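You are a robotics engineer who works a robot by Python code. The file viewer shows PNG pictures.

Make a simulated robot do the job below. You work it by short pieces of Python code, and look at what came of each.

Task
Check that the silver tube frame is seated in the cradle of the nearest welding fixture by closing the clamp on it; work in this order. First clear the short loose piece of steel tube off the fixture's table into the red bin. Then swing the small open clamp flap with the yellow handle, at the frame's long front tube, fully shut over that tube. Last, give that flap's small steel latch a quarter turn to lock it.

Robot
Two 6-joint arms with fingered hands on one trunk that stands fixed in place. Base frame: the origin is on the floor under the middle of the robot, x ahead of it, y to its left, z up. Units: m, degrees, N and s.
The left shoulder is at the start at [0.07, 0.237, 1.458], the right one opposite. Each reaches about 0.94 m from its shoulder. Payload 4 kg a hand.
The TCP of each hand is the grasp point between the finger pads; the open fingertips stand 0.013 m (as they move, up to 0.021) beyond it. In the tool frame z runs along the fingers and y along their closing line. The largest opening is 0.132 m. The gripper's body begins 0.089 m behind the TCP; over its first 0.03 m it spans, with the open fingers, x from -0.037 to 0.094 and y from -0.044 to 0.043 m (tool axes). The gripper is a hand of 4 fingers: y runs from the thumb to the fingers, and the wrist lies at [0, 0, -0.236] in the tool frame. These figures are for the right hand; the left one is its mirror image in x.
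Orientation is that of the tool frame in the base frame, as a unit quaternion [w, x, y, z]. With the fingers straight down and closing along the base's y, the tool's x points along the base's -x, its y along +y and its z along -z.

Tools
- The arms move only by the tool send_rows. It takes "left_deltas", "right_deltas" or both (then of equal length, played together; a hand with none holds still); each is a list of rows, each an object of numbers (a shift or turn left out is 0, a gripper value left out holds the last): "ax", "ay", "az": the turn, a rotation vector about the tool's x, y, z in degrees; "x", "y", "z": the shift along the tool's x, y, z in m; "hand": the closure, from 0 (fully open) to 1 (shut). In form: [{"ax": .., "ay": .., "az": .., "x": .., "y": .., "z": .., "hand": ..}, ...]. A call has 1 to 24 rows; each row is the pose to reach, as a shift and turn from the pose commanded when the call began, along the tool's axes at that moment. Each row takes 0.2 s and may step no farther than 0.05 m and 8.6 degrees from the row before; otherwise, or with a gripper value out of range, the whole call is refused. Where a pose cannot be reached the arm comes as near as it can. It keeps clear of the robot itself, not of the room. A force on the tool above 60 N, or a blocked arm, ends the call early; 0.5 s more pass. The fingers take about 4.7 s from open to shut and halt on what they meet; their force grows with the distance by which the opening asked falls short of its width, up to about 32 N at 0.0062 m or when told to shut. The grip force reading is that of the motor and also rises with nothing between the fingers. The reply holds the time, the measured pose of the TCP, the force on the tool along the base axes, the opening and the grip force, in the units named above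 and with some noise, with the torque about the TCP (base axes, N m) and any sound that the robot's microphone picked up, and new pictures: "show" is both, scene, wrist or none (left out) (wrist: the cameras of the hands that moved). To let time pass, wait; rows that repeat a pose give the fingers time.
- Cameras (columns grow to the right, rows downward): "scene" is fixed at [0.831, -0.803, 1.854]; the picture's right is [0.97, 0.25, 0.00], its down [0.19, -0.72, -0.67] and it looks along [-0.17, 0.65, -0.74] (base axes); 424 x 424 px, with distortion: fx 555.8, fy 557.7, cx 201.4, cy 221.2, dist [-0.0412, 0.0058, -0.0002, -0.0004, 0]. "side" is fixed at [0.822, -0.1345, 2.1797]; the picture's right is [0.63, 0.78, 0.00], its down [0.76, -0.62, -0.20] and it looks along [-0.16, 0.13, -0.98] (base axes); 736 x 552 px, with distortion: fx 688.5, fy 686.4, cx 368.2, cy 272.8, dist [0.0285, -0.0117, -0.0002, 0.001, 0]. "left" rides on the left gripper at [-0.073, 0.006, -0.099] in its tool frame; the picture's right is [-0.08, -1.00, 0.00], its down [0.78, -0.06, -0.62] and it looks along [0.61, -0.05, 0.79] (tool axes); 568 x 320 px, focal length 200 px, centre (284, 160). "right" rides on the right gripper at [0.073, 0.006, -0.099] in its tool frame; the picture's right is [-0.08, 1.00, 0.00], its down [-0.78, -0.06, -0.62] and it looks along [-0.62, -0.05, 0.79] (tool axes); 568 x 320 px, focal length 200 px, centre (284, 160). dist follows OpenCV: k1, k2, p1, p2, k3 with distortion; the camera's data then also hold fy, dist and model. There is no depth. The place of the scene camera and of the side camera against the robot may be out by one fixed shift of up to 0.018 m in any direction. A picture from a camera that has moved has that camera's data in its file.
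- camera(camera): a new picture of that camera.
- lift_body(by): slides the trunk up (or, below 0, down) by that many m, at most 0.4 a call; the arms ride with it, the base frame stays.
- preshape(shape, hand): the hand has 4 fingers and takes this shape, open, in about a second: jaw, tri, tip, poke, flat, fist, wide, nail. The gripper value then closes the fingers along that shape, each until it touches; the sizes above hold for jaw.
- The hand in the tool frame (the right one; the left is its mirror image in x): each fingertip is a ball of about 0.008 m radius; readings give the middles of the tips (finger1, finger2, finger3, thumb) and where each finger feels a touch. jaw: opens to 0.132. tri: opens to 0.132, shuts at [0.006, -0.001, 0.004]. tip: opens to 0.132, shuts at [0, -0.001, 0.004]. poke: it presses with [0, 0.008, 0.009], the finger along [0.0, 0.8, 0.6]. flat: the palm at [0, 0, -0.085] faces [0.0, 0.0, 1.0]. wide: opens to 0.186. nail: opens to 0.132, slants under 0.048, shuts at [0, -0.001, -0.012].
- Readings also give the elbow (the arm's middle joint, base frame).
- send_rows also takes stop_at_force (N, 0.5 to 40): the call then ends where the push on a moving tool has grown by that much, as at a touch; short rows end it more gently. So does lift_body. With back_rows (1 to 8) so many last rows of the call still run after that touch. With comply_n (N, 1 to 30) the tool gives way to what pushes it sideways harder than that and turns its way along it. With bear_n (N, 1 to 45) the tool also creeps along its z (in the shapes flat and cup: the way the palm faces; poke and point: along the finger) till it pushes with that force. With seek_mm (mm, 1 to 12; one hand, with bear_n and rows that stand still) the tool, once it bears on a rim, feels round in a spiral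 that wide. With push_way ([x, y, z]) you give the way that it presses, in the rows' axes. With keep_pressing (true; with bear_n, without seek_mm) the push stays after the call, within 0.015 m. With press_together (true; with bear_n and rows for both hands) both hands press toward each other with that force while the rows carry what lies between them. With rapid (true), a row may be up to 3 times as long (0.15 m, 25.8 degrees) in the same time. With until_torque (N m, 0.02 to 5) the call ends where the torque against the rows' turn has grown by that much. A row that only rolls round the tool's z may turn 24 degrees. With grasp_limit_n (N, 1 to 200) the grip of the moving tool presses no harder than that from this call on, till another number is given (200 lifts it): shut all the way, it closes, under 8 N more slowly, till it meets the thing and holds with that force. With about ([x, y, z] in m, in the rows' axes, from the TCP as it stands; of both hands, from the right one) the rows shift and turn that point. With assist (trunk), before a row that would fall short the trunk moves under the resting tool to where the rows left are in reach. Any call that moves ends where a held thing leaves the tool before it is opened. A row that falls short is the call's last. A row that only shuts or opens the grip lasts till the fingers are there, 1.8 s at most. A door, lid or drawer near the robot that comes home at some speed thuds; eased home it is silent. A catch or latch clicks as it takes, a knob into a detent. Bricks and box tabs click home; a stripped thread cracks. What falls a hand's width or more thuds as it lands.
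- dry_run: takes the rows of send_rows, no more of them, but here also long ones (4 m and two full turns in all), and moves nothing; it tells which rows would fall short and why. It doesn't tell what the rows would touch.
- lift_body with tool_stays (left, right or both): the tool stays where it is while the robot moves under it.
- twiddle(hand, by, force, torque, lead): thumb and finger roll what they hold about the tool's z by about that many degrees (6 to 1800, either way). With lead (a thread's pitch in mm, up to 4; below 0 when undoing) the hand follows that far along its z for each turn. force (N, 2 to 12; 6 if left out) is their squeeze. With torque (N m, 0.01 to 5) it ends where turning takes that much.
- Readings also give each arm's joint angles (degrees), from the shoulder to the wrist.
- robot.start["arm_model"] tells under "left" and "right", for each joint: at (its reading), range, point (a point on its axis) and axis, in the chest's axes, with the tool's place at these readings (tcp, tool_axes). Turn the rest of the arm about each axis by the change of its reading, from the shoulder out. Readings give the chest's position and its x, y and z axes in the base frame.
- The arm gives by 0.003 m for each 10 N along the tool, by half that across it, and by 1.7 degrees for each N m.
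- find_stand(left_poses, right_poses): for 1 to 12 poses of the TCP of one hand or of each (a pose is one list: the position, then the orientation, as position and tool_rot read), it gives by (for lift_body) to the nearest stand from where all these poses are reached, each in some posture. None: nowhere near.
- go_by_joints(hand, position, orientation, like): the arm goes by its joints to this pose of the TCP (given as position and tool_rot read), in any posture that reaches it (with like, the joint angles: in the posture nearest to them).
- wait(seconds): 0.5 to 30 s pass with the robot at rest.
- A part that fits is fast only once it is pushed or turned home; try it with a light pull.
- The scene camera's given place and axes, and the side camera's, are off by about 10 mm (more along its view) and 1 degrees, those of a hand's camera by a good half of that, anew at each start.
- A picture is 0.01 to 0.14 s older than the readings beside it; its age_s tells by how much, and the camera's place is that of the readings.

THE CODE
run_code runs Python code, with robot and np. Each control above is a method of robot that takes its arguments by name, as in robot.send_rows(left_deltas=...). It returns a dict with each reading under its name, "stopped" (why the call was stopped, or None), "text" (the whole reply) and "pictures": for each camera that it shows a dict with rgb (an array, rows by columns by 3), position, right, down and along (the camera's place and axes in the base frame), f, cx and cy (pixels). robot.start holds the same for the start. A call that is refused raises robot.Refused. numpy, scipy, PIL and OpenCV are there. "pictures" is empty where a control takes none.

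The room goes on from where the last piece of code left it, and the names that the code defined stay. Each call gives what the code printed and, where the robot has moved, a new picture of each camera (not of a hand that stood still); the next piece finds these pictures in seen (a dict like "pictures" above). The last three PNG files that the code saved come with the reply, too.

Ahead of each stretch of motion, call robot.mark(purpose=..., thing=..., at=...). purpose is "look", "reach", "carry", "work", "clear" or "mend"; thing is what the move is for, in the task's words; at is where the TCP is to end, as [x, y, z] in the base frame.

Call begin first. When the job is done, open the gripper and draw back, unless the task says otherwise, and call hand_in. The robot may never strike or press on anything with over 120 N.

Request:
begin()

```text
The code runs in /workdir/runs/start0.
time_s: 0.0
left_position: [0.6535, 0.1276, 1.0476]
left_tool_rot: [0.0, 0.0, 1.0, 0.0]
left_contact_force: [0.4, 0.1, -0.3]
left_torque: [0.02, 0.02, -0.01]
left_grip_width: 0.1319
left_grip_force: 0.2
left_shape: jaw
left_fingertips: [[-0.0225, 0.0742, 0.0054], [-0.0002, 0.0741, 0.0051], [0.023, 0.0742, 0.0052], [-0.0002, -0.0762, 0.0038]]
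left_joint angles: [40.3, -12.1, 0.0, 66.9, -9.6, -107.5, 94.9]
left_elbow: [0.3179, 0.163, 1.2116]
right_position: [0.557, -0.3677, 1.0455]
right_tool_rot: [0.001, 0.0, 1.0, 0.001]
right_contact_force: [-0.1, 0.1, -0.1]
right_torque: [0.02, -0.03, 0.02]
right_grip_width: 0.1318
right_grip_force: 0.0
right_shape: jaw
right_fingertips: [[0.0233, 0.0733, 0.0053], [0.0005, 0.0738, 0.0044], [-0.0226, 0.0738, 0.0051], [0.0001, -0.0745, 0.004]]
right_joint angles: [23.7, 20.3, 0.0, 91.8, 20.7, -115.2, -89.3]
right_elbow: [0.2342, -0.3615, 1.1627]
trunk travel left (down, up): [-0.94, 0.0]
chest position: [0.0002, -0.0003, 1.4579]
chest axes: [[1.0, 0.0, -0.0004], [0.0, 1.0, 0.0001], [0.0004, -0.0001, 1.0]]
at 0 s; pictures: scene, right, left, side
```

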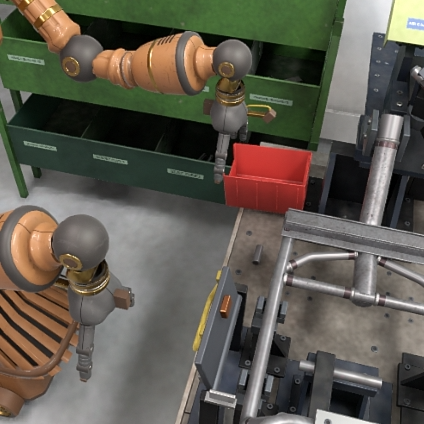

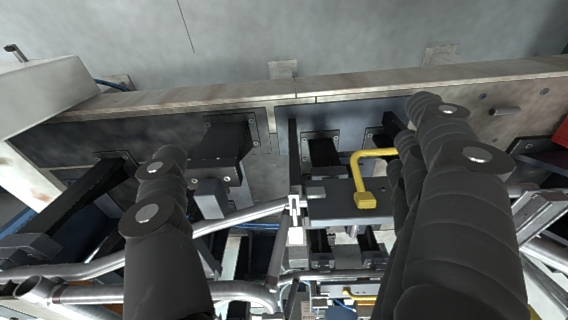

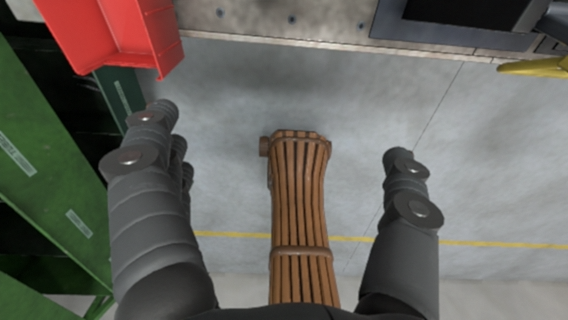

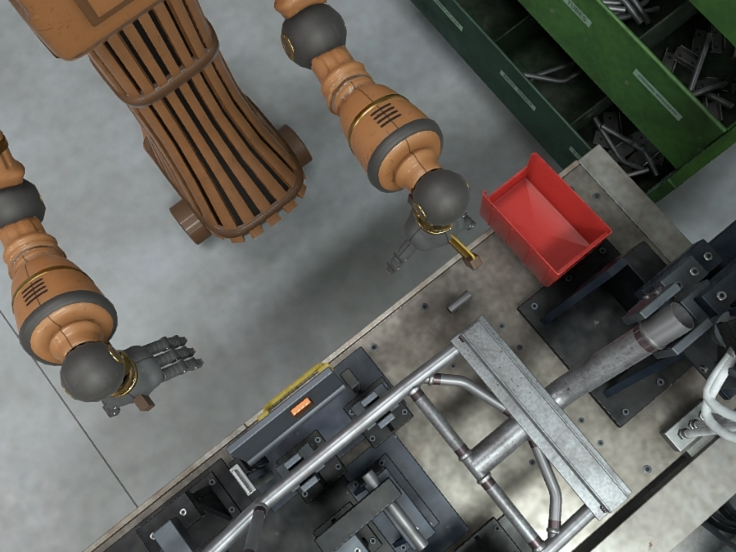

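```python
from PIL import Image
import cv2, json
S=robot.start
print({k:(v if k not in('pictures','text') else None) for k,v in S.items()})
for k,p in S['pictures'].items():
    print(k,{a:(b if a!='rgb' else b.shape) for a,b in p.items()})
def crop(p,box,s,name):
    im=Image.fromarray(p['rgb'] if isinstance(p,dict) else p).crop(box)
    im=im.resize((im.width*s,im.height*s),Image.BICUBIC); im.save(name)
P0=S['pictures']
crop(P0['scene'],(160,220,330,424),6,'a.png')
crop(P0['side'],(200,320,440,540),5,'b.png')
crop(P0['right'],(250,70,450,280),5,'c.png')
```

```text
{'stopped': None, 'text': None, 'time_s': 0.0, 'left_position': [0.6535, 0.1276, 1.0476], 'left_tool_rot': [0.0, 0.0, 1.0, 0.0], 'left_contact_force': [0.4, 0.1, -0.3], 'left_torque': [0.02, 0.02, -0.01], 'left_grip_width': 0.1319, 'left_grip_force': 0.2, 'left_shape': 'jaw', 'left_fingertips': [[-0.0225, 0.0742, 0.0054], [-0.0002, 0.0741, 0.0051], [0.023, 0.0742, 0.0052], [-0.0002, -0.0762, 0.0038]], 'left_joint angles': [40.3, -12.1, 0.0, 66.9, -9.6, -107.5, 94.9], 'left_elbow': [0.3179, 0.163, 1.2116], 'right_position': [0.557, -0.3677, 1.0455], 'right_tool_rot': [0.001, 0.0, 1.0, 0.001], 'right_contact_force': [-0.1, 0.1, -0.1], 'right_torque': [0.02, -0.03, 0.02], 'right_grip_width': 0.1318, 'right_grip_force': 0.0, 'right_shape': 'jaw', 'right_fingertips': [[0.0233, 0.0733, 0.0053], [0.0005, 0.0738, 0.0044], [-0.0226, 0.0738, 0.0051], [0.0001, -0.0745, 0.004]], 'right_joint angles': [23.7, 20.3, 0.0, 91.8, 20.7, -115.2, -89.3], 'right_elbow': [0.2342, -0.3615, 1.1627], 'trunk travel left (down, up)': [-0.94, 0.0], 'chest position': [0.0002, -0.0003, 1.4579], 'chest axes': [[1.0, 0.0, -0.0004], [0.0, 1.0, 0.0001], [0.0004, -0.0001, 1.0]], 'pictures': None, 'arm_model': {'left': {'at': [40.25, -12.08, 0.0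, 66.85, -9.64, -107.5, 94.95], 'range': [[-66.0, 170.0], [-23.0, 147.0], [0.0, 0.0], [2.0, 144.0], [-164.0, 164.0], [-115.0, 115.0], [-172.0, 172.0]], 'point': [[0.0695, 0.1639, 0.0003], [0.0695, 0.2368, 0.0003], [0.1374, 0.2143, -0.0799], [0.3199, 0.1618, -0.2469], [0.4325, 0.1467, -0.2434], [0.6532, 0.1276, -0.1734], [0.6532, 0.1276, -0.2284]], 'axis': [[0.0, -1.0, 0.0001], [0.763, 0.0, 0.6465], [0.0, 0.0, 0.0], [-0.1353, -0.9778, 0.1598], [-0.95, 0.0823, -0.3012], [-0.0863, -0.9963, 0.0001], [-0.0004, 0.0001, 1.0]], 'slides': [False, False, False, False, False, False, False], 'tcp': [0.6533, 0.1276, -0.4098], 'tool_axes': [[-1.0, 0.0001, -0.0004], [0.0001, 1.0, -0.0001], [0.0004, -0.0001, -1.0]]}, 'right': {'at': [23.7, 20.31, 0.0, 91.83, 20.69, -115.16, -89.26], 'range': [[-66.0, 170.0], [-23.0, 147.0], [0.0, 0.0], [2.0, 144.0], [-164.0, 164.0], [-115.0, 115.0], [-172.0, 172.0]], 'point': [[0.0695, -0.1637, 0.0003], [0.0695, -0.2366, 0.0003], [0.11, -0.274, -0.092], [0.2333, -0.3611, -0.2948], [0.3447, -0.3707, -0.2743], [0.5545, -0.3681, -0.1746], [0.5547, -0.3681, -0.2296]], 'axis': [[0.0, -1.0, 0.0001], [-0.9155, 0.0, -0.4022], [0.0, 0.0, 0.0], [-0.1396, -0.9378, 0.3179], [0.903, 0.0111, 0.4294], [0.0129, -0.9999, -0.0012], [0.0046, 0.0013, -1.0]], 'slides': [False, False, False, False, False, False, False], 'tcp': [0.5556, -0.3678, -0.4109], 'tool_axes': [[-1.0, 0.0, -0.0046], [0.0, 1.0, 0.0013], [0.0046, 0.0013, -1.0]]}}}
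scene {'position': array([ 0.831, -0.803,  1.854]), 'right': array([0.9671, 0.2542, 0.    ]), 'down': array([ 0.189 , -0.7191, -0.6687]), 'along': array([-0.17  ,  0.6467, -0.7436]), 'f': 555.8, 'cx': 201.4, 'cy': 221.2, 'fy': 557.7, 'dist': array([-0.0412,  0.0058, -0.0002, -0.0004,  0.    ]), 'model': 'radial', 'age_s': 0.095, 'rgb': (424, 424, 3)}
right {'position': array([ 0.4808, -0.362 ,  1.1442]), 'right': array([0.0779, 0.997 , 0.002 ]), 'down': array([ 0.783 , -0.0624,  0.6188]), 'along': array([ 0.6171, -0.0467, -0.7855]), 'f': 199.5, 'cx': 284.0, 'cy': 160.0, 'age_s': 0.032, 'rgb': (320, 568, 3)}
left {'position': array([0.7276, 0.1316, 1.1455]), 'right': array([ 0.0772, -0.997 , -0.    ]), 'down': array([-0.7849, -0.0608,  0.6167]), 'along': array([-0.6148, -0.0475, -0.7872]), 'f': 199.5, 'cx': 284.0, 'cy': 160.0, 'age_s': 0.013, 'rgb': (320, 568, 3)}
side {'position': array([ 0.822 , -0.1345,  2.1797]), 'right': array([0.6292, 0.7772, 0.    ]), 'down': array([ 0.7609, -0.616 , -0.2039]), 'along': array([-0.1585,  0.1283, -0.979 ]), 'f': 688.5, 'cx': 368.2, 'cy': 272.8, 'fy': 686.4, 'dist': array([ 0.0285, -0.0117, -0.0002,  0.001 ,  0.    ]), 'model': 'radial', 'age_s': 0.064, 'rgb': (552, 736, 3)}
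at 0 s; pictures: a.png, b.png, c.png
```

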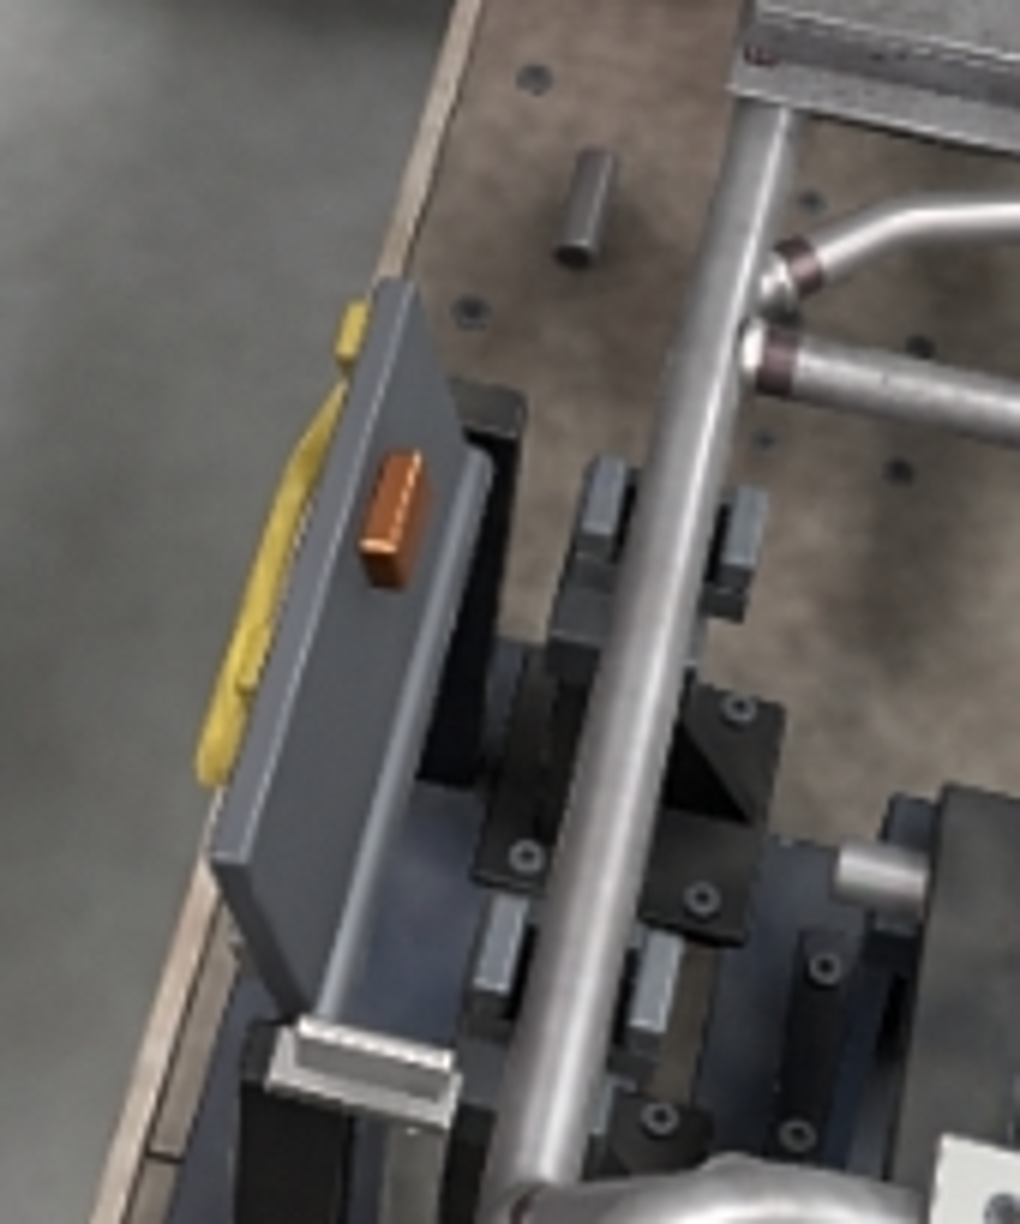

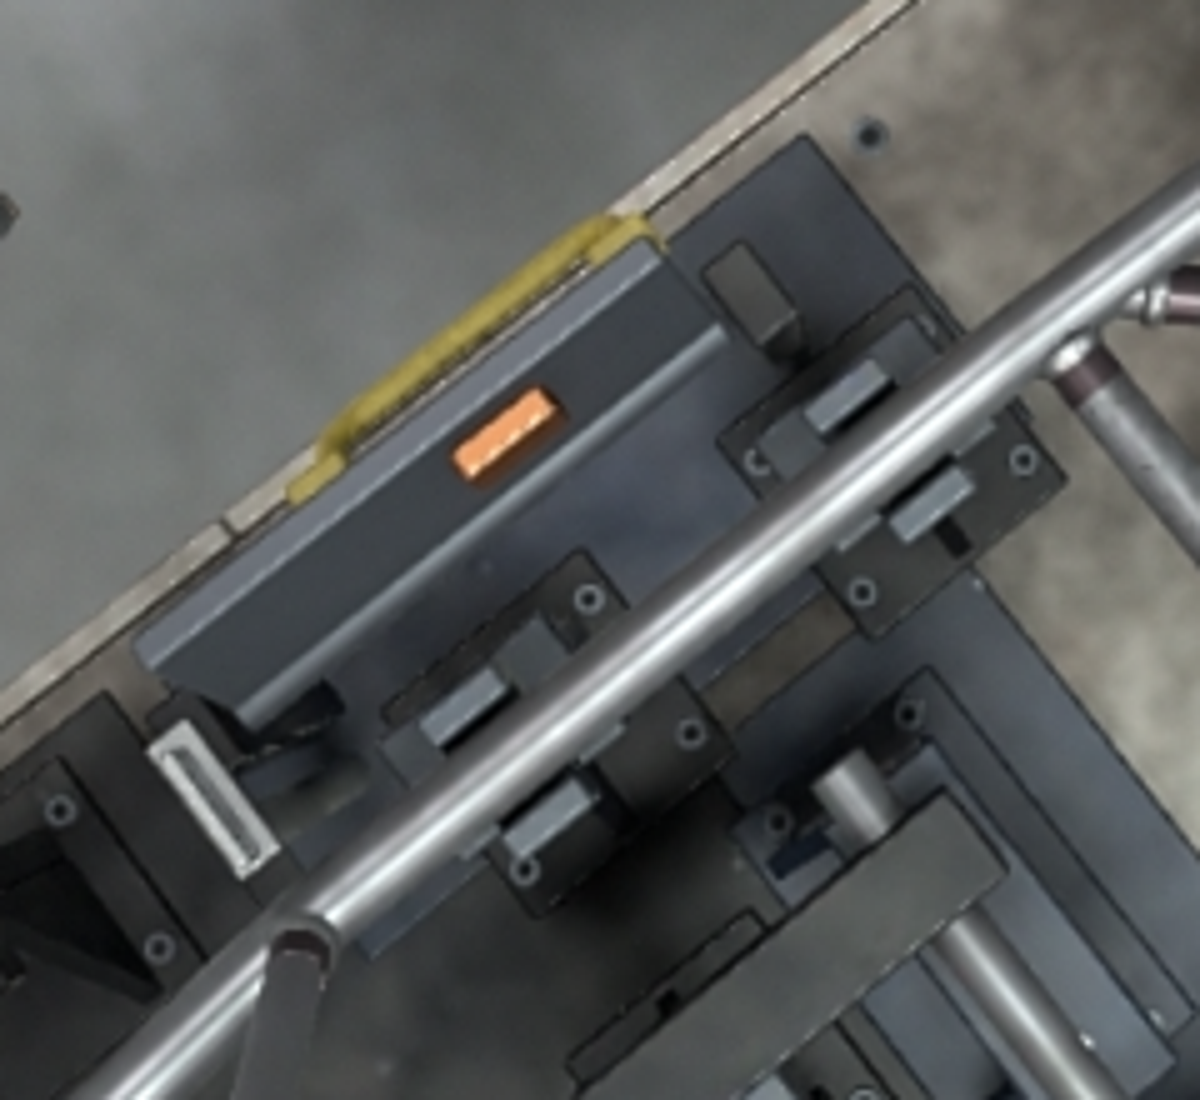

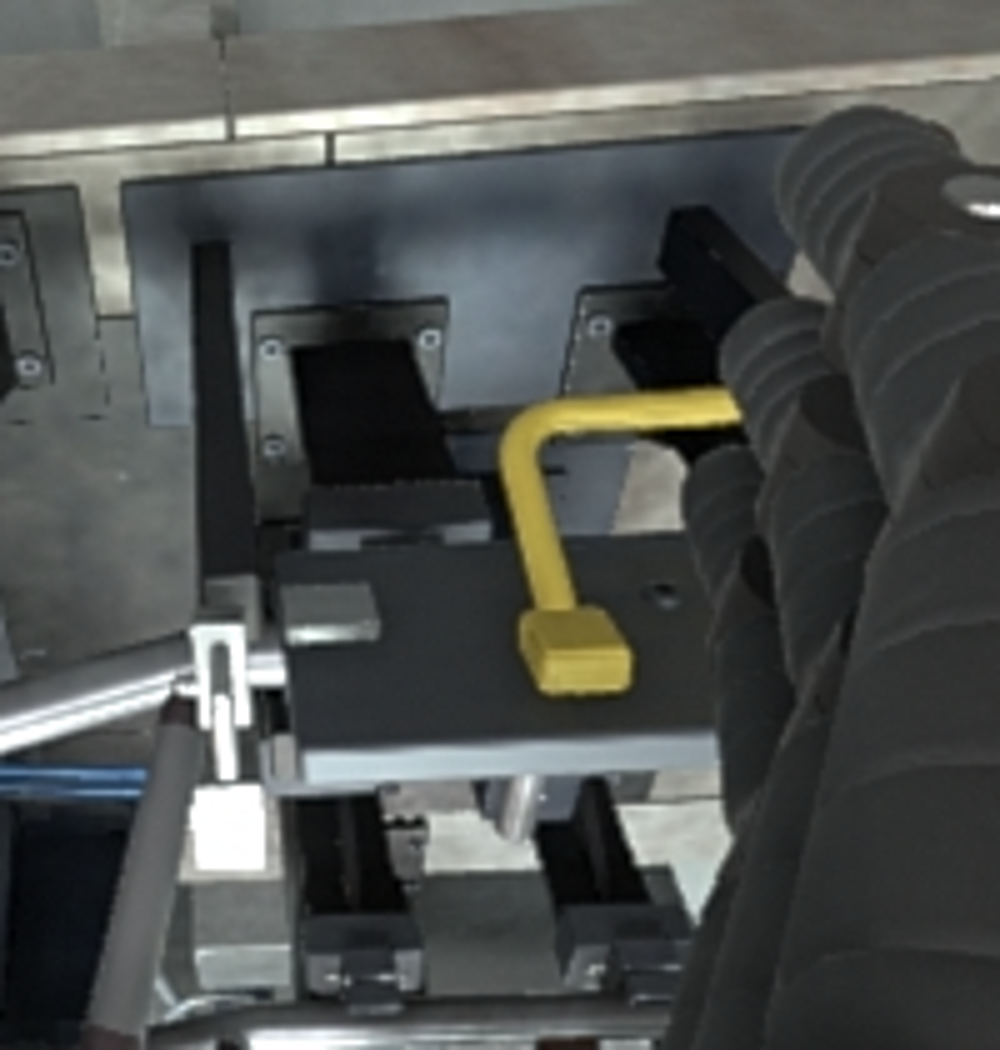

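```python
def getcam(c,n=8):
    ims=[];
    for i in range(n):
        r=robot.camera(camera=c); p=r['pictures'][c]; ims.append(p['rgb'].astype(float))
    p=dict(p); p['rgb']=np.clip(np.mean(ims,0),0,255).astype(np.uint8); return p
A={c:getcam(c) for c in ['scene','side','left','right']}
def K(p): return np.array([[p['f'],0,p['cx']],[0,p.get('fy',p['f']),p['cy']],[0,0,1.]])
def Rm(p): return np.array([p['right'],p['down'],p['along']])
def ray(p,uv):
    x=cv2.undistortPoints(np.array([[uv]],float),K(p),np.array(p.get('dist',np.zeros(5)),float))[0,0]
    d=Rm(p).T@np.array([x[0],x[1],1]); return np.array(p['position'],float),d/np.linalg.norm(d)
def proj(p,X):
    X=np.atleast_2d(np.array(X,float)); Xc=(X-p['position'])@Rm(p).T
    return cv2.projectPoints(Xc,np.zeros(3),np.zeros(3),K(p),np.array(p.get('dist',np.zeros(5)),float))[0][:,0]
def tri(*obs):
    M=np.zeros((3,3));b=np.zeros(3)
    for p,uv in obs:
        o,d=ray(p,uv);Q=np.eye(3)-np.outer(d,d);M+=Q;b+=Q@o
    X=np.linalg.solve(M,b)
    return X,[np.round(proj(p,X)[0]-uv,1) for p,uv in obs]
def onz(p,uv,z):
    o,d=ray(p,uv); return o+d*(z-o[2])/d[2]
from PIL import ImageDraw
def gcrop(p,box,s,name,step=10,gamma=1.0,pts=None):
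    a=p['rgb']
    if gamma!=1: a=(255*(a/255.)**gamma).astype(np.uint8)
    im=Image.fromarray(a).crop(box); im=im.resize((im.width*s,im.height*s),Image.BICUBIC)
    d=ImageDraw.Draw(im)
    for u in range(-(-box[0]//step)*step,box[2],step):
        x=(u-box[0]+.5)*s; d.line([(x,0),(x,8)],fill=(0,255,0)); d.text((x+2,8),str(u),fill=(0,255,0))
        for v in range(-(-box[1]//step)*step,box[3],step):
            y=(v-box[1]+.5)*s; d.ellipse([x-1,y-1,x+1,y+1],fill=(0,255,0))
    for v in range(-(-box[1]//step)*step,box[3],step):
        y=(v-box[1]+.5)*s; d.text((2,y-5),str(v),fill=(0,255,0))
    if pts is not None:
        for u,v in pts:
            x=(u-box[0]+.5)*s;y=(v-box[1]+.5)*s; d.ellipse([x-2.5,y-2.5,x+2.5,y+2.5],fill=(255,0,255))
    im.save(name)
gcrop(A['scene'],(185,360,255,424),14,'a.png',gamma=.7)
gcrop(A['side'],(215,435,285,505),14,'b.png',gamma=.7)
gcrop(A['right'],(270,175,340,275),11,'c.png',gamma=.8)
```

```text
at 0 s; pictures: a.png, b.png, c.png
```

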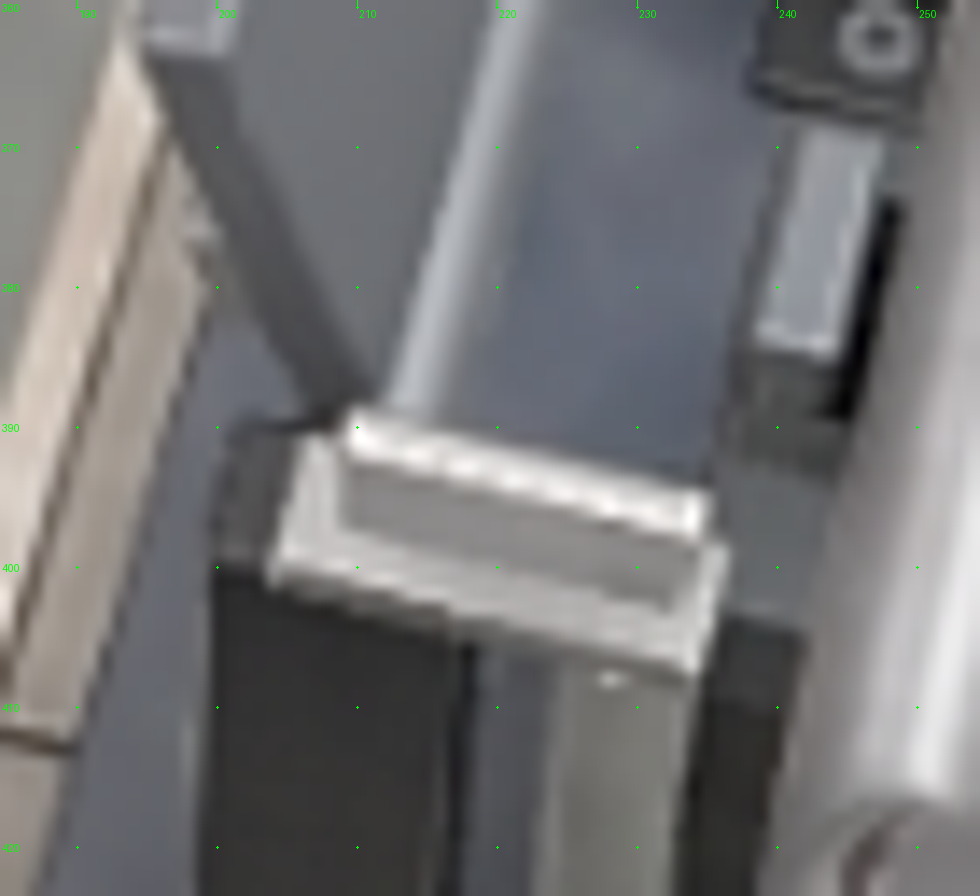

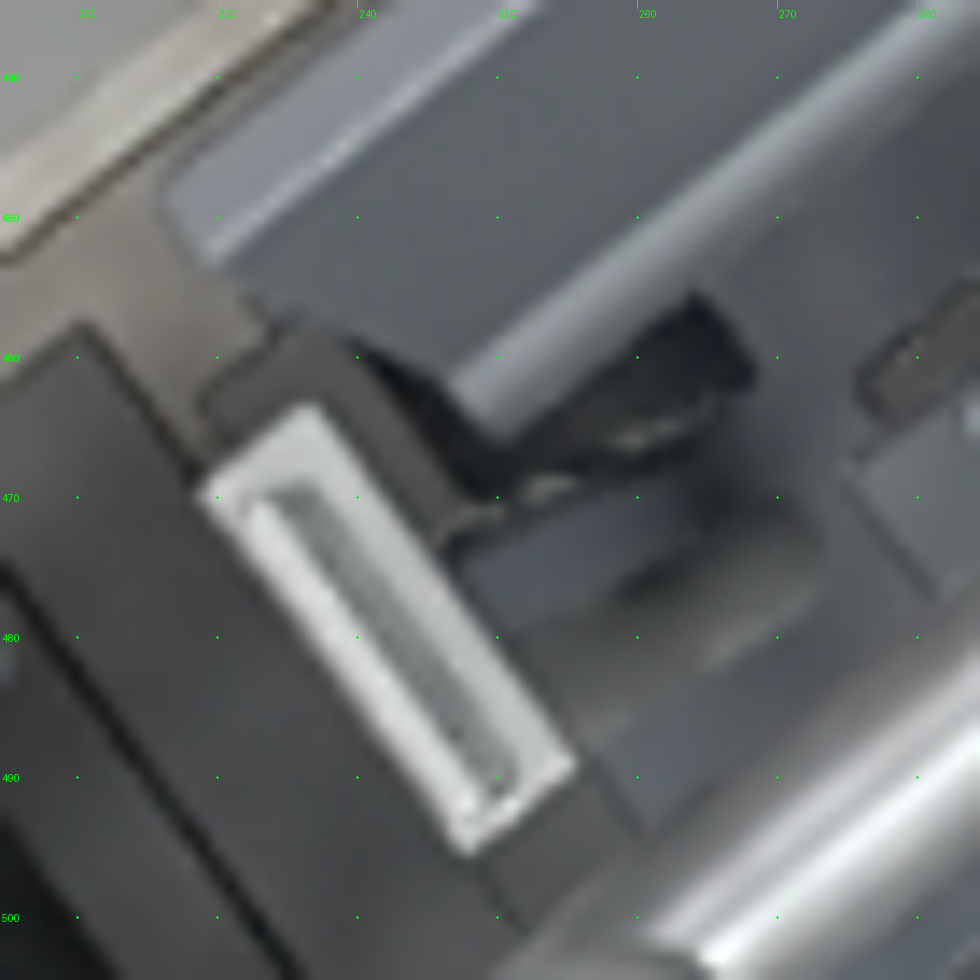

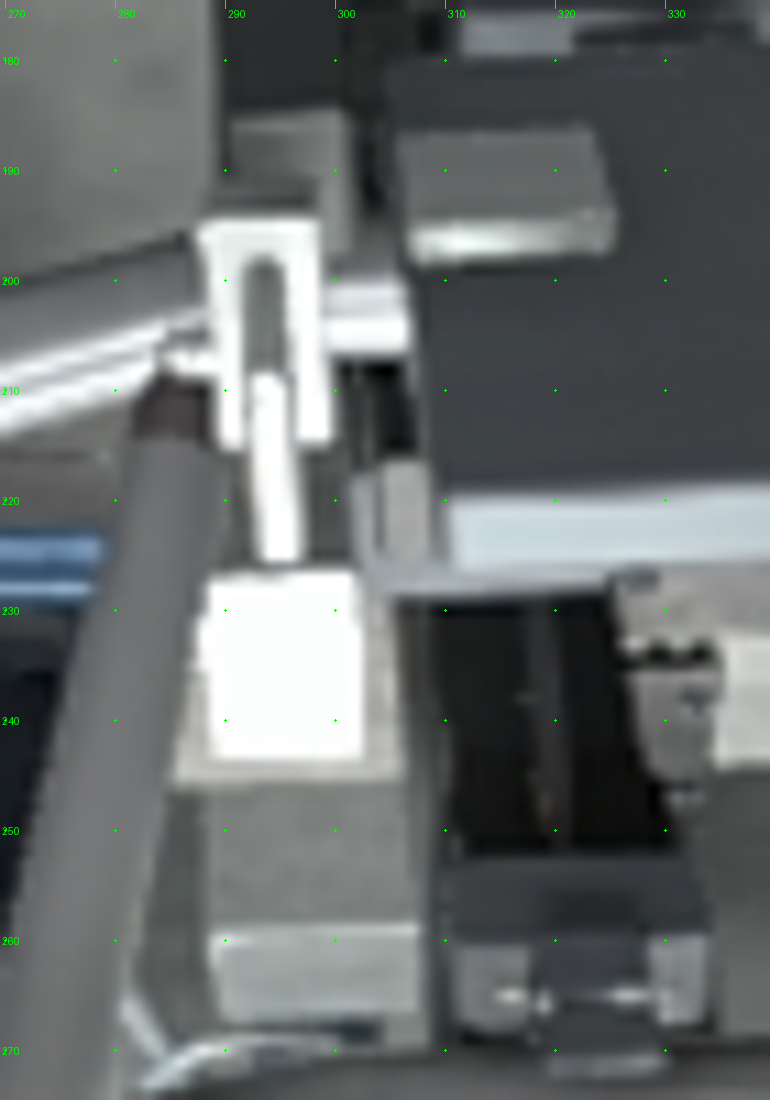

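```python
gcrop(A['scene'],(185,220,325,380),7,'a.png',gamma=.7)
gcrop(A['side'],(250,330,430,480),6,'b.png',gamma=.7)
gcrop(A['side'],(390,140,630,380),5,'c.png',gamma=.8)
```

```text
at 0 s; pictures: a.png, b.png, c.png
```

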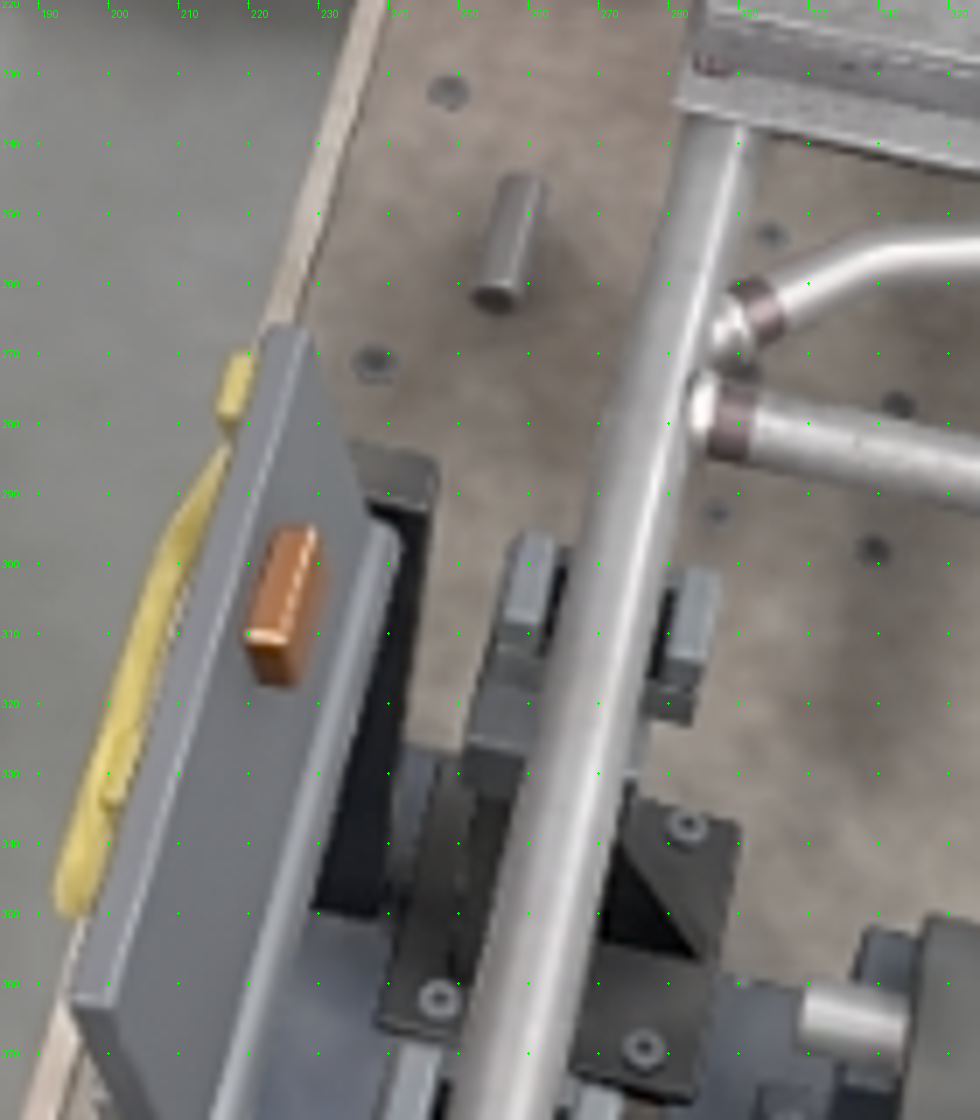

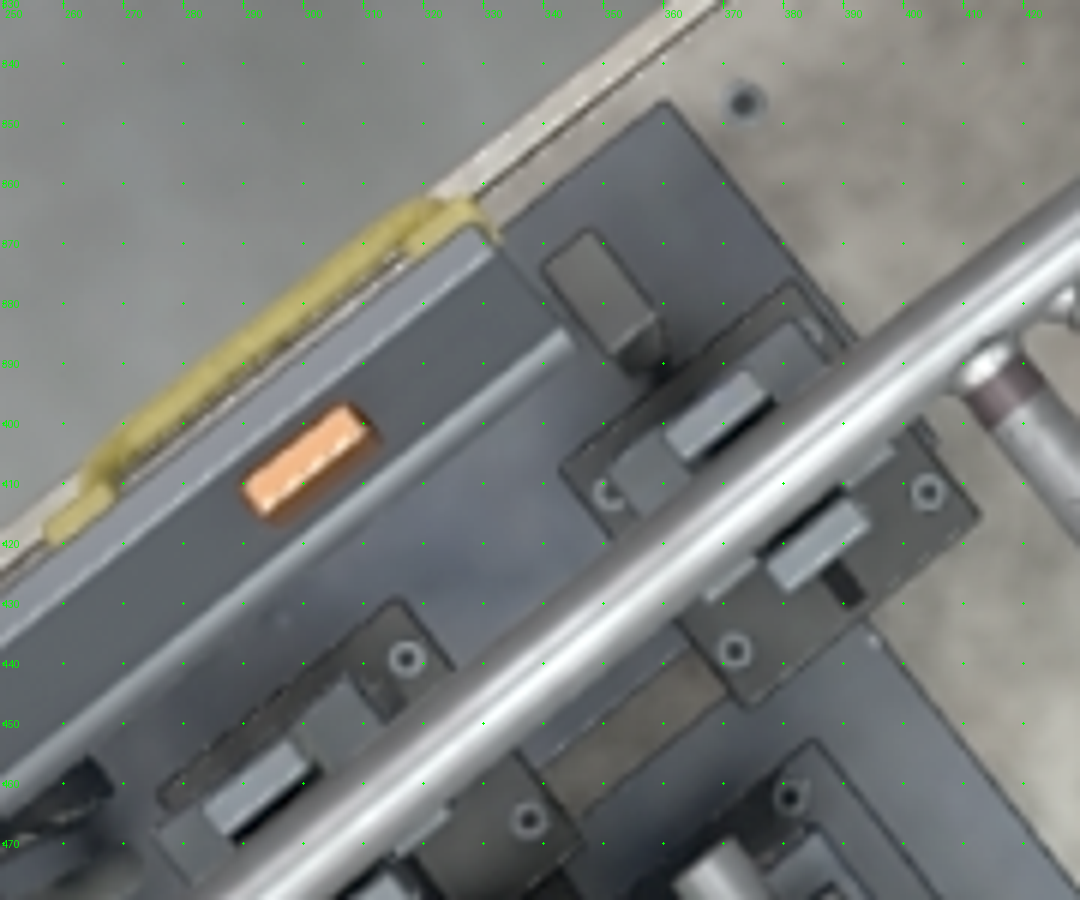

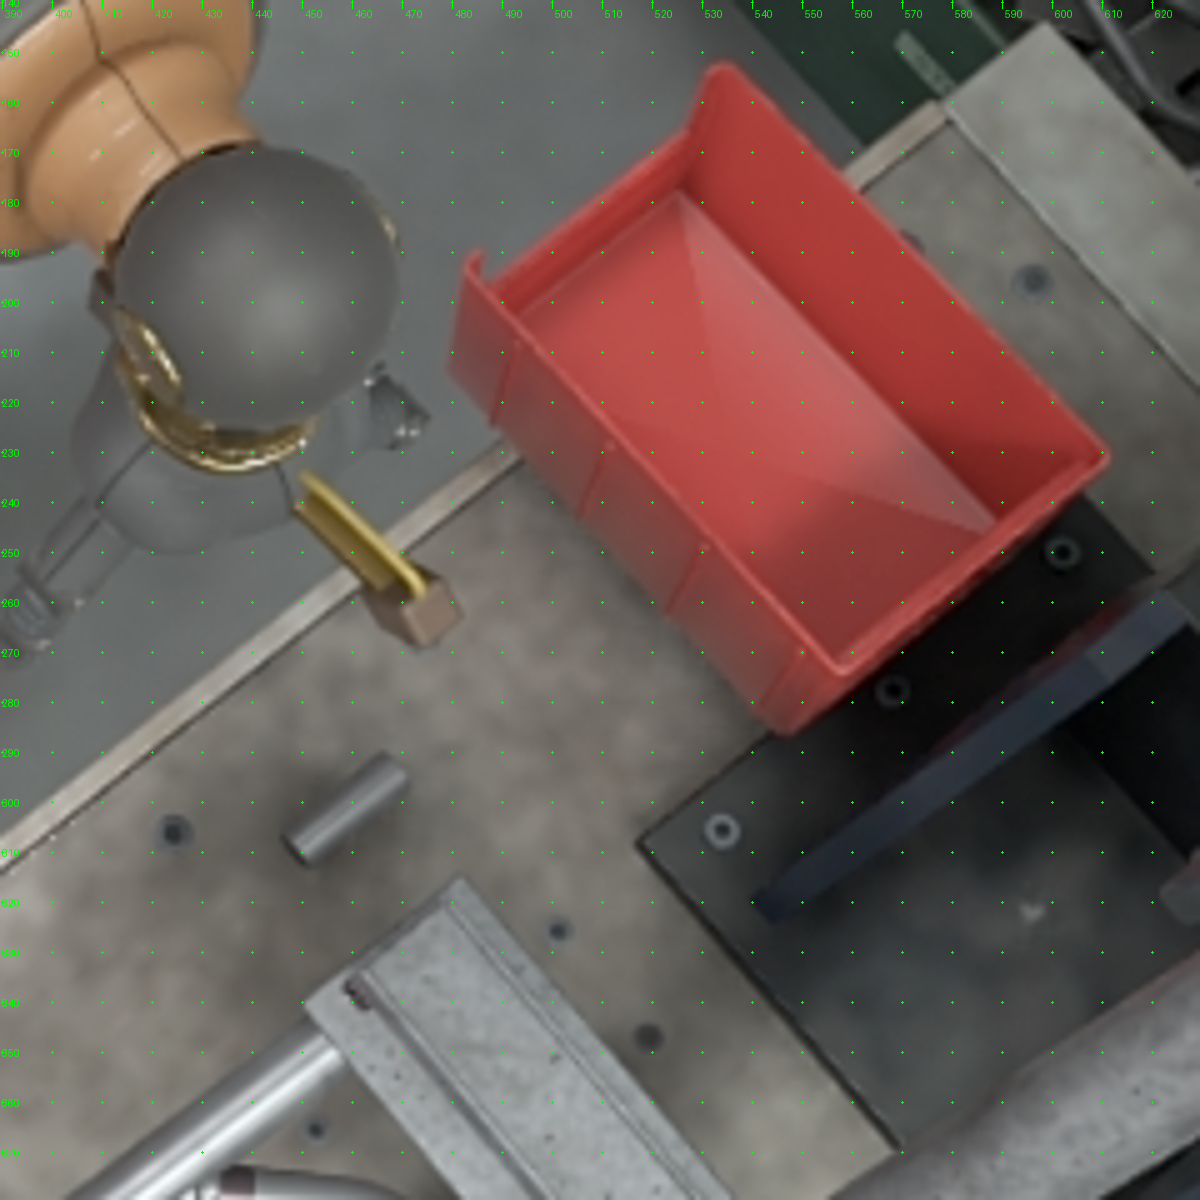

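```python
gcrop(A['scene'],(205,130,345,290),7,'a.png',gamma=.7)
gcrop(A['right'],(440,55,568,175),8,'b.png',gamma=.8)
gcrop(A['left'],(20,0,568,110),3,'c.png',gamma=.8,step=20)
```

```text
at 0 s; pictures: a.png, b.png, c.png
```

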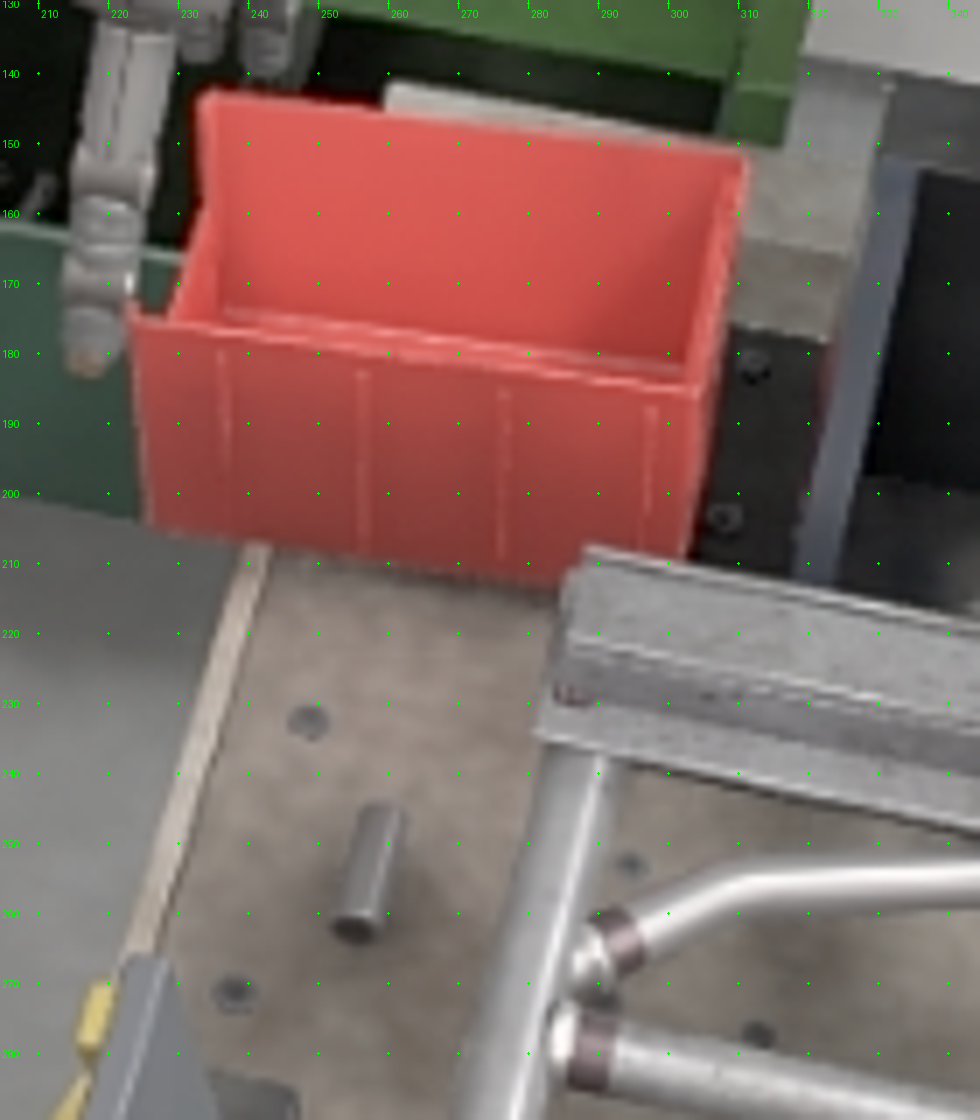

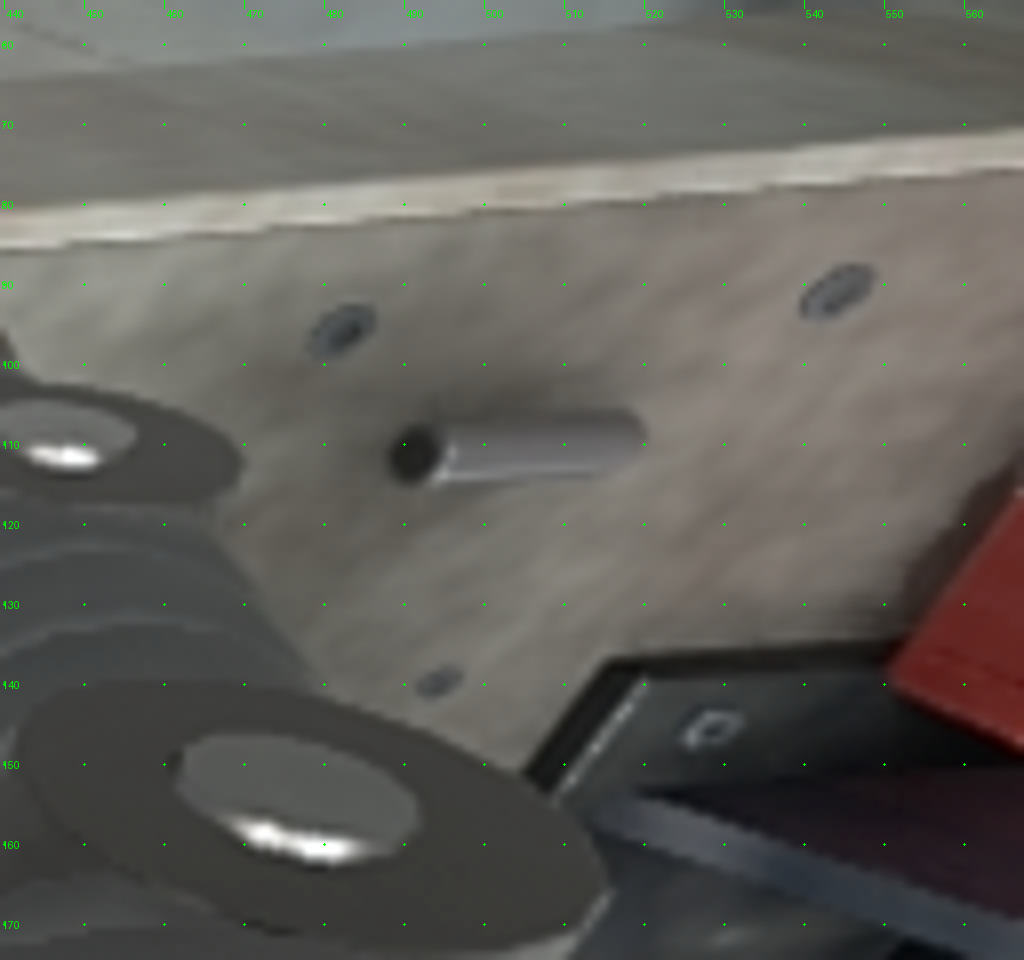

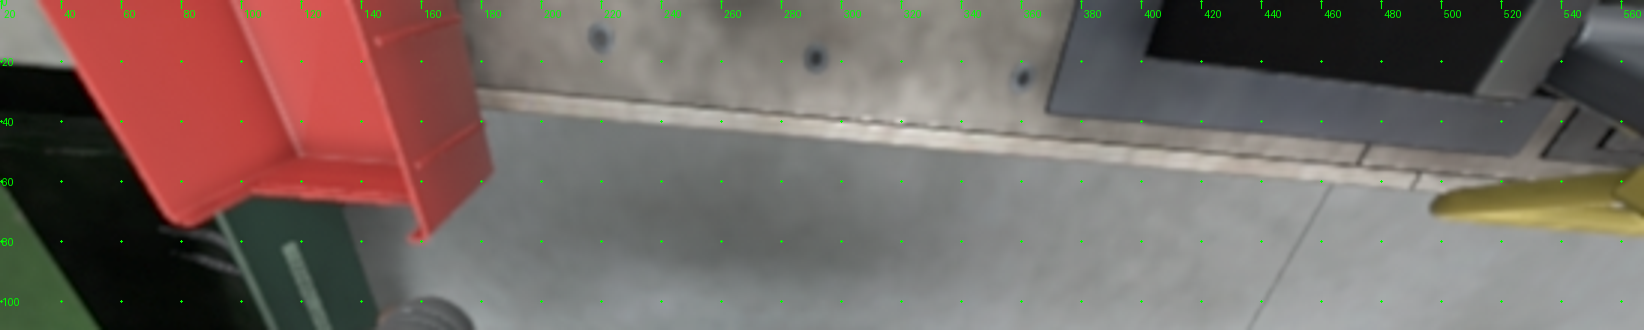

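```python
obs={
'h1':dict(scene=(237.9,271.1),side=(424.1,305.6),right=(482.3,95.6),left=(291.4,18.9)),
'h2':dict(scene=(248.5,232.6),right=(544.1,90.9),left=(219.5,12.3)),
'h0':dict(side=(373.6,346.5),left=(360.4,25.4)),
'platecorner':dict(side=(360.3,346.2),left=(368.5,36.7)),
'h3':dict(side=(501.2,325.6),right=(494.4,139.7)),
'bolt1':dict(side=(533.9,305.6),right=(528.4,145.5)),
'boltA':dict(scene=(247.2,362.2),side=(351.0,411.6),right=(369.3,134.8)),
'boltB':dict(scene=(276.5,369.1),side=(372.0,437.9)),
'boltC':dict(scene=(282.9,337.4),side=(404.1,411.5)),
'boltD':dict(side=(317.2,439.3),right=(335.4,137.3)),
'bolt2':dict(scene=(307.9,203.4),side=(567.9,277.6)),
'bolt3':dict(scene=(312.2,181.6),side=(602.0,249.8)),
'tubeend':dict(scene=(255.1,261.8),side=(448.7,310.0),right=(491.4,111.3)),
'bin_fr':dict(scene=(304.2,185.3),side=(557.4,274.2)),
'bin_fl':dict(scene=(310.8,152.2),side=(611.2,230.8)),
'bin_nl':dict(scene=(233.8,142.8),side=(533.8,152.3),left=(79,74)),
'bin_nr':dict(scene=(223.2,175.0),side=(483.3,192.5),left=(161.2,79.3)),
'bin_nrb':dict(scene=(225.5,204.8),side=(479,213.8),left=(183.8,56.2)),
'flap_tr_in':dict(scene=(200.3,363.2),side=(229.6,453.3),right=(311,226.3)),
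'flap_tr_out':dict(scene=(194.7,362.7),side=(225.8,448.3),right=(310.2,219.2)),
'flap_tl_in':dict(scene=(228.6,266.5),side=(331.6,370.6)),
'flap_tl_out':dict(scene=(222.5,265.8),side=(328.2,366.4)),
'latch_nr':dict(scene=(203.8,400.3),side=(228.4,469.8),right=(287.5,194.8)),
'latch_nl':dict(scene=(206.3,390.5),side=(236.6,463.1),right=(298.5,194.3)),
'latch_fr':dict(scene=(234.3,407.5),side=(247.8,495.6),right=(289.5,215.2)),
'latch_fl':dict(scene=(236.5,398.2),side=(255.7,489.0),right=(299.8,214.7)),
'rib_n':dict(scene=(209.4,390.3),side=(232.2,470.7),right=(294,208.4)),
'rib_f':dict(scene=(235,396.3),side=(248.5,493.3),right=(295.2,225.6)),
}
for k,o in obs.items():
    X,e=tri(*[(A[c],uv) for c,uv in o.items()]); print(k,X.round(4),[list(x) for x in e])
from scipy.spatial.transform import Rotation as Rot
def q2R(q): return Rot.from_quat([q[1],q[2],q[3],q[0]]).as_matrix()
def R2q(R):
    q=Rot.from_matrix(R).as_quat(); return [float(q[3]),float(q[0]),float(q[1]),float(q[2])]
tips={h:np.array(S[h+'_position'])+np.array(S[h+'_fingertips'])@q2R(S[h+'_tool_rot']).T for h in['left','right']}
allt=np.vstack([tips['left'],tips['right']])
gcrop(A['scene'],(50,270,150,400),8,'a.png',gamma=.7,pts=proj(A['scene'],allt))
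gcrop(A['side'],(80,320,220,430),7,'b.png',gamma=.7,pts=proj(A['side'],allt))
gcrop(A['side'],(370,190,500,290),8,'c.png',gamma=.7,pts=proj(A['side'],allt))
print(proj(A['scene'],allt),proj(A['side'],allt))
```

```text
h1 [0.7034 0.1145 0.6438] [[np.float64(3.8), np.float64(-3.8)], [np.float64(-3.2), np.float64(-2.1)], [np.float64(-5.4), np.float64(-0.4)], [np.float64(-0.0), np.float64(0.5)]]
h2 [0.7    0.2548 0.6491] [[np.float64(2.2), np.float64(-4.3)], [np.float64(-6.0), np.float64(-0.7)], [np.float64(2.5), np.float64(2.8)]]
h0 [ 0.708  -0.03    0.6438] [[np.float64(-1.1), np.float64(-1.2)], [np.float64(0.4), np.float64(-2.1)]]
platecorner [ 0.6895 -0.0526  0.6474] [[np.float64(-0.9), np.float64(-1.2)], [np.float64(0.5), np.float64(-1.8)]]
h3 [0.849  0.2254 0.6481] [[np.float64(-0.2), np.float64(-3.2)], [np.float64(-2.8), np.float64(1.6)]]
bolt1 [0.86   0.3053 0.6718] [[np.float64(-0.4), np.float64(-3.3)], [np.float64(-3.2), np.float64(1.6)]]
boltA [ 0.7842 -0.1578  0.6631] [[np.float64(4.4), np.float64(-3.8)], [np.float64(-2.2), np.float64(-2.7)], [np.float64(-4.0), np.float64(-1.0)]]
boltB [ 0.8548 -0.1578  0.6405] [[np.float64(3.6), np.float64(0.7)], [np.float64(-2.6), np.float64(-3.1)]]
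boltC [ 0.8556 -0.0676  0.6377] [[np.float64(3.4), np.float64(0.7)], [np.float64(-2.5), np.float64(-3.0)]]
boltD [ 0.7891 -0.2453  0.6668] [[np.float64(1.0), np.float64(-2.3)], [np.float64(-1.7), np.float64(0.9)]]
bolt2 [0.8574 0.4169 0.6284] [[np.float64(3.3), np.float64(0.5)], [np.float64(-3.1), np.float64(-3.3)]]
bolt3 [0.8583 0.5259 0.6191] [[np.float64(3.1), np.float64(0.5)], [np.float64(-3.1), np.float64(-3.2)]]
tubeend [0.7442 0.1491 0.6549] [[np.float64(4.0), np.float64(-3.7)], [np.float64(-3.9), np.float64(-2.9)], [np.float64(-5.6), np.float64(-0.3)]]
bin_fr [0.8354 0.3602 0.7536] [[np.float64(3.2), np.float64(0.5)], [np.float64(-3.1), np.float64(-3.2)]]
bin_fl [0.8363 0.5163 0.7456] [[np.float64(3.2), np.float64(0.5)], [np.float64(-3.3), np.float64(-3.3)]]
bin_nl [0.5969 0.5087 0.7428] [[np.float64(2.3), np.float64(-1.0)], [np.float64(-3.3), np.float64(-3.4)], [np.float64(2.0), np.float64(-2.7)]]
bin_nr [0.5965 0.3632 0.7361] [[np.float64(2.0), np.float64(-0.3)], [np.float64(-3.4), np.float64(-3.2)], [np.float64(0.1), np.float64(-2.6)]]
bin_nrb [0.6105 0.3655 0.6087] [[np.float64(3.0), np.float64(0.4)], [np.float64(-3.1), np.float64(-3.4)], [np.float64(0.2), np.float64(-0.8)]]
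flap_tr_in [ 0.7189 -0.353   0.9842] [[np.float64(4.5), np.float64(-4.3)], [np.float64(-1.1), np.float64(-2.4)], [np.float64(-7.0), np.float64(-2.7)]]
flap_tr_out [ 0.7084 -0.3534  0.9806] [[np.float64(4.2), np.float64(-4.0)], [np.float64(-0.8), np.float64(-2.4)], [np.float64(-6.9), np.float64(-2.4)]]
flap_tl_in [ 0.7167 -0.1357  0.9677] [[np.float64(2.4), np.float64(0.5)], [np.float64(-1.9), np.float64(-2.1)]]
flap_tl_out [ 0.7057 -0.136   0.9662] [[np.float64(3.0), np.float64(0.7)], [np.float64(-2.4), np.float64(-2.6)]]
latch_nr [ 0.7346 -0.3848  0.9109] [[np.float64(4.9), np.float64(-3.9)], [np.float64(-0.9), np.float64(-2.2)], [np.float64(-5.5), np.float64(-2.2)]]
latch_nl [ 0.7343 -0.3663  0.9118] [[np.float64(4.8), np.float64(-3.8)], [np.float64(-0.9), np.float64(-2.5)], [np.float64(-5.7), np.float64(-2.0)]]
latch_fr [ 0.7905 -0.3844  0.9116] [[np.float64(5.1), np.float64(-3.9)], [np.float64(-1.2), np.float64(-2.5)], [np.float64(-4.8), np.float64(-2.0)]]
latch_fl [ 0.7903 -0.3662  0.9119] [[np.float64(4.9), np.float64(-4.1)], [np.float64(-1.0), np.float64(-2.8)], [np.float64(-5.4), np.float64(-1.9)]]
rib_n [ 0.7416 -0.3752  0.9352] [[np.float64(4.6), np.float64(-3.9)], [np.float64(-0.7), np.float64(-2.5)], [np.float64(-5.9), np.float64(-2.0)]]
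rib_f [ 0.7884 -0.3754  0.9363] [[np.float64(5.0), np.float64(-3.8)], [np.float64(-1.0), np.float64(-3.1)], [np.float64(-5.4), np.float64(-1.8)]]
[[247.15511063 130.24747048]
 [237.69486463 128.60371385]
 [227.91849723 126.99287819]
 [222.83176383 171.27705966]
 [112.21377349 290.30139446]
 [124.36421382 292.50146959]
 [136.77806624 295.50264138]
 [ 92.87675799 366.98620781]] [[467.23429817 222.52996511]
 [458.73981739 212.81605238]
 [450.01722472 202.76685494]
 [391.0553034  266.32593844]
 [183.45297112 339.97049133]
 [191.67595005 350.42560499]
 [200.05698363 361.37432607]
 [117.17193511 408.43484397]]
at 0 s; pictures: a.png, b.png, c.png
```

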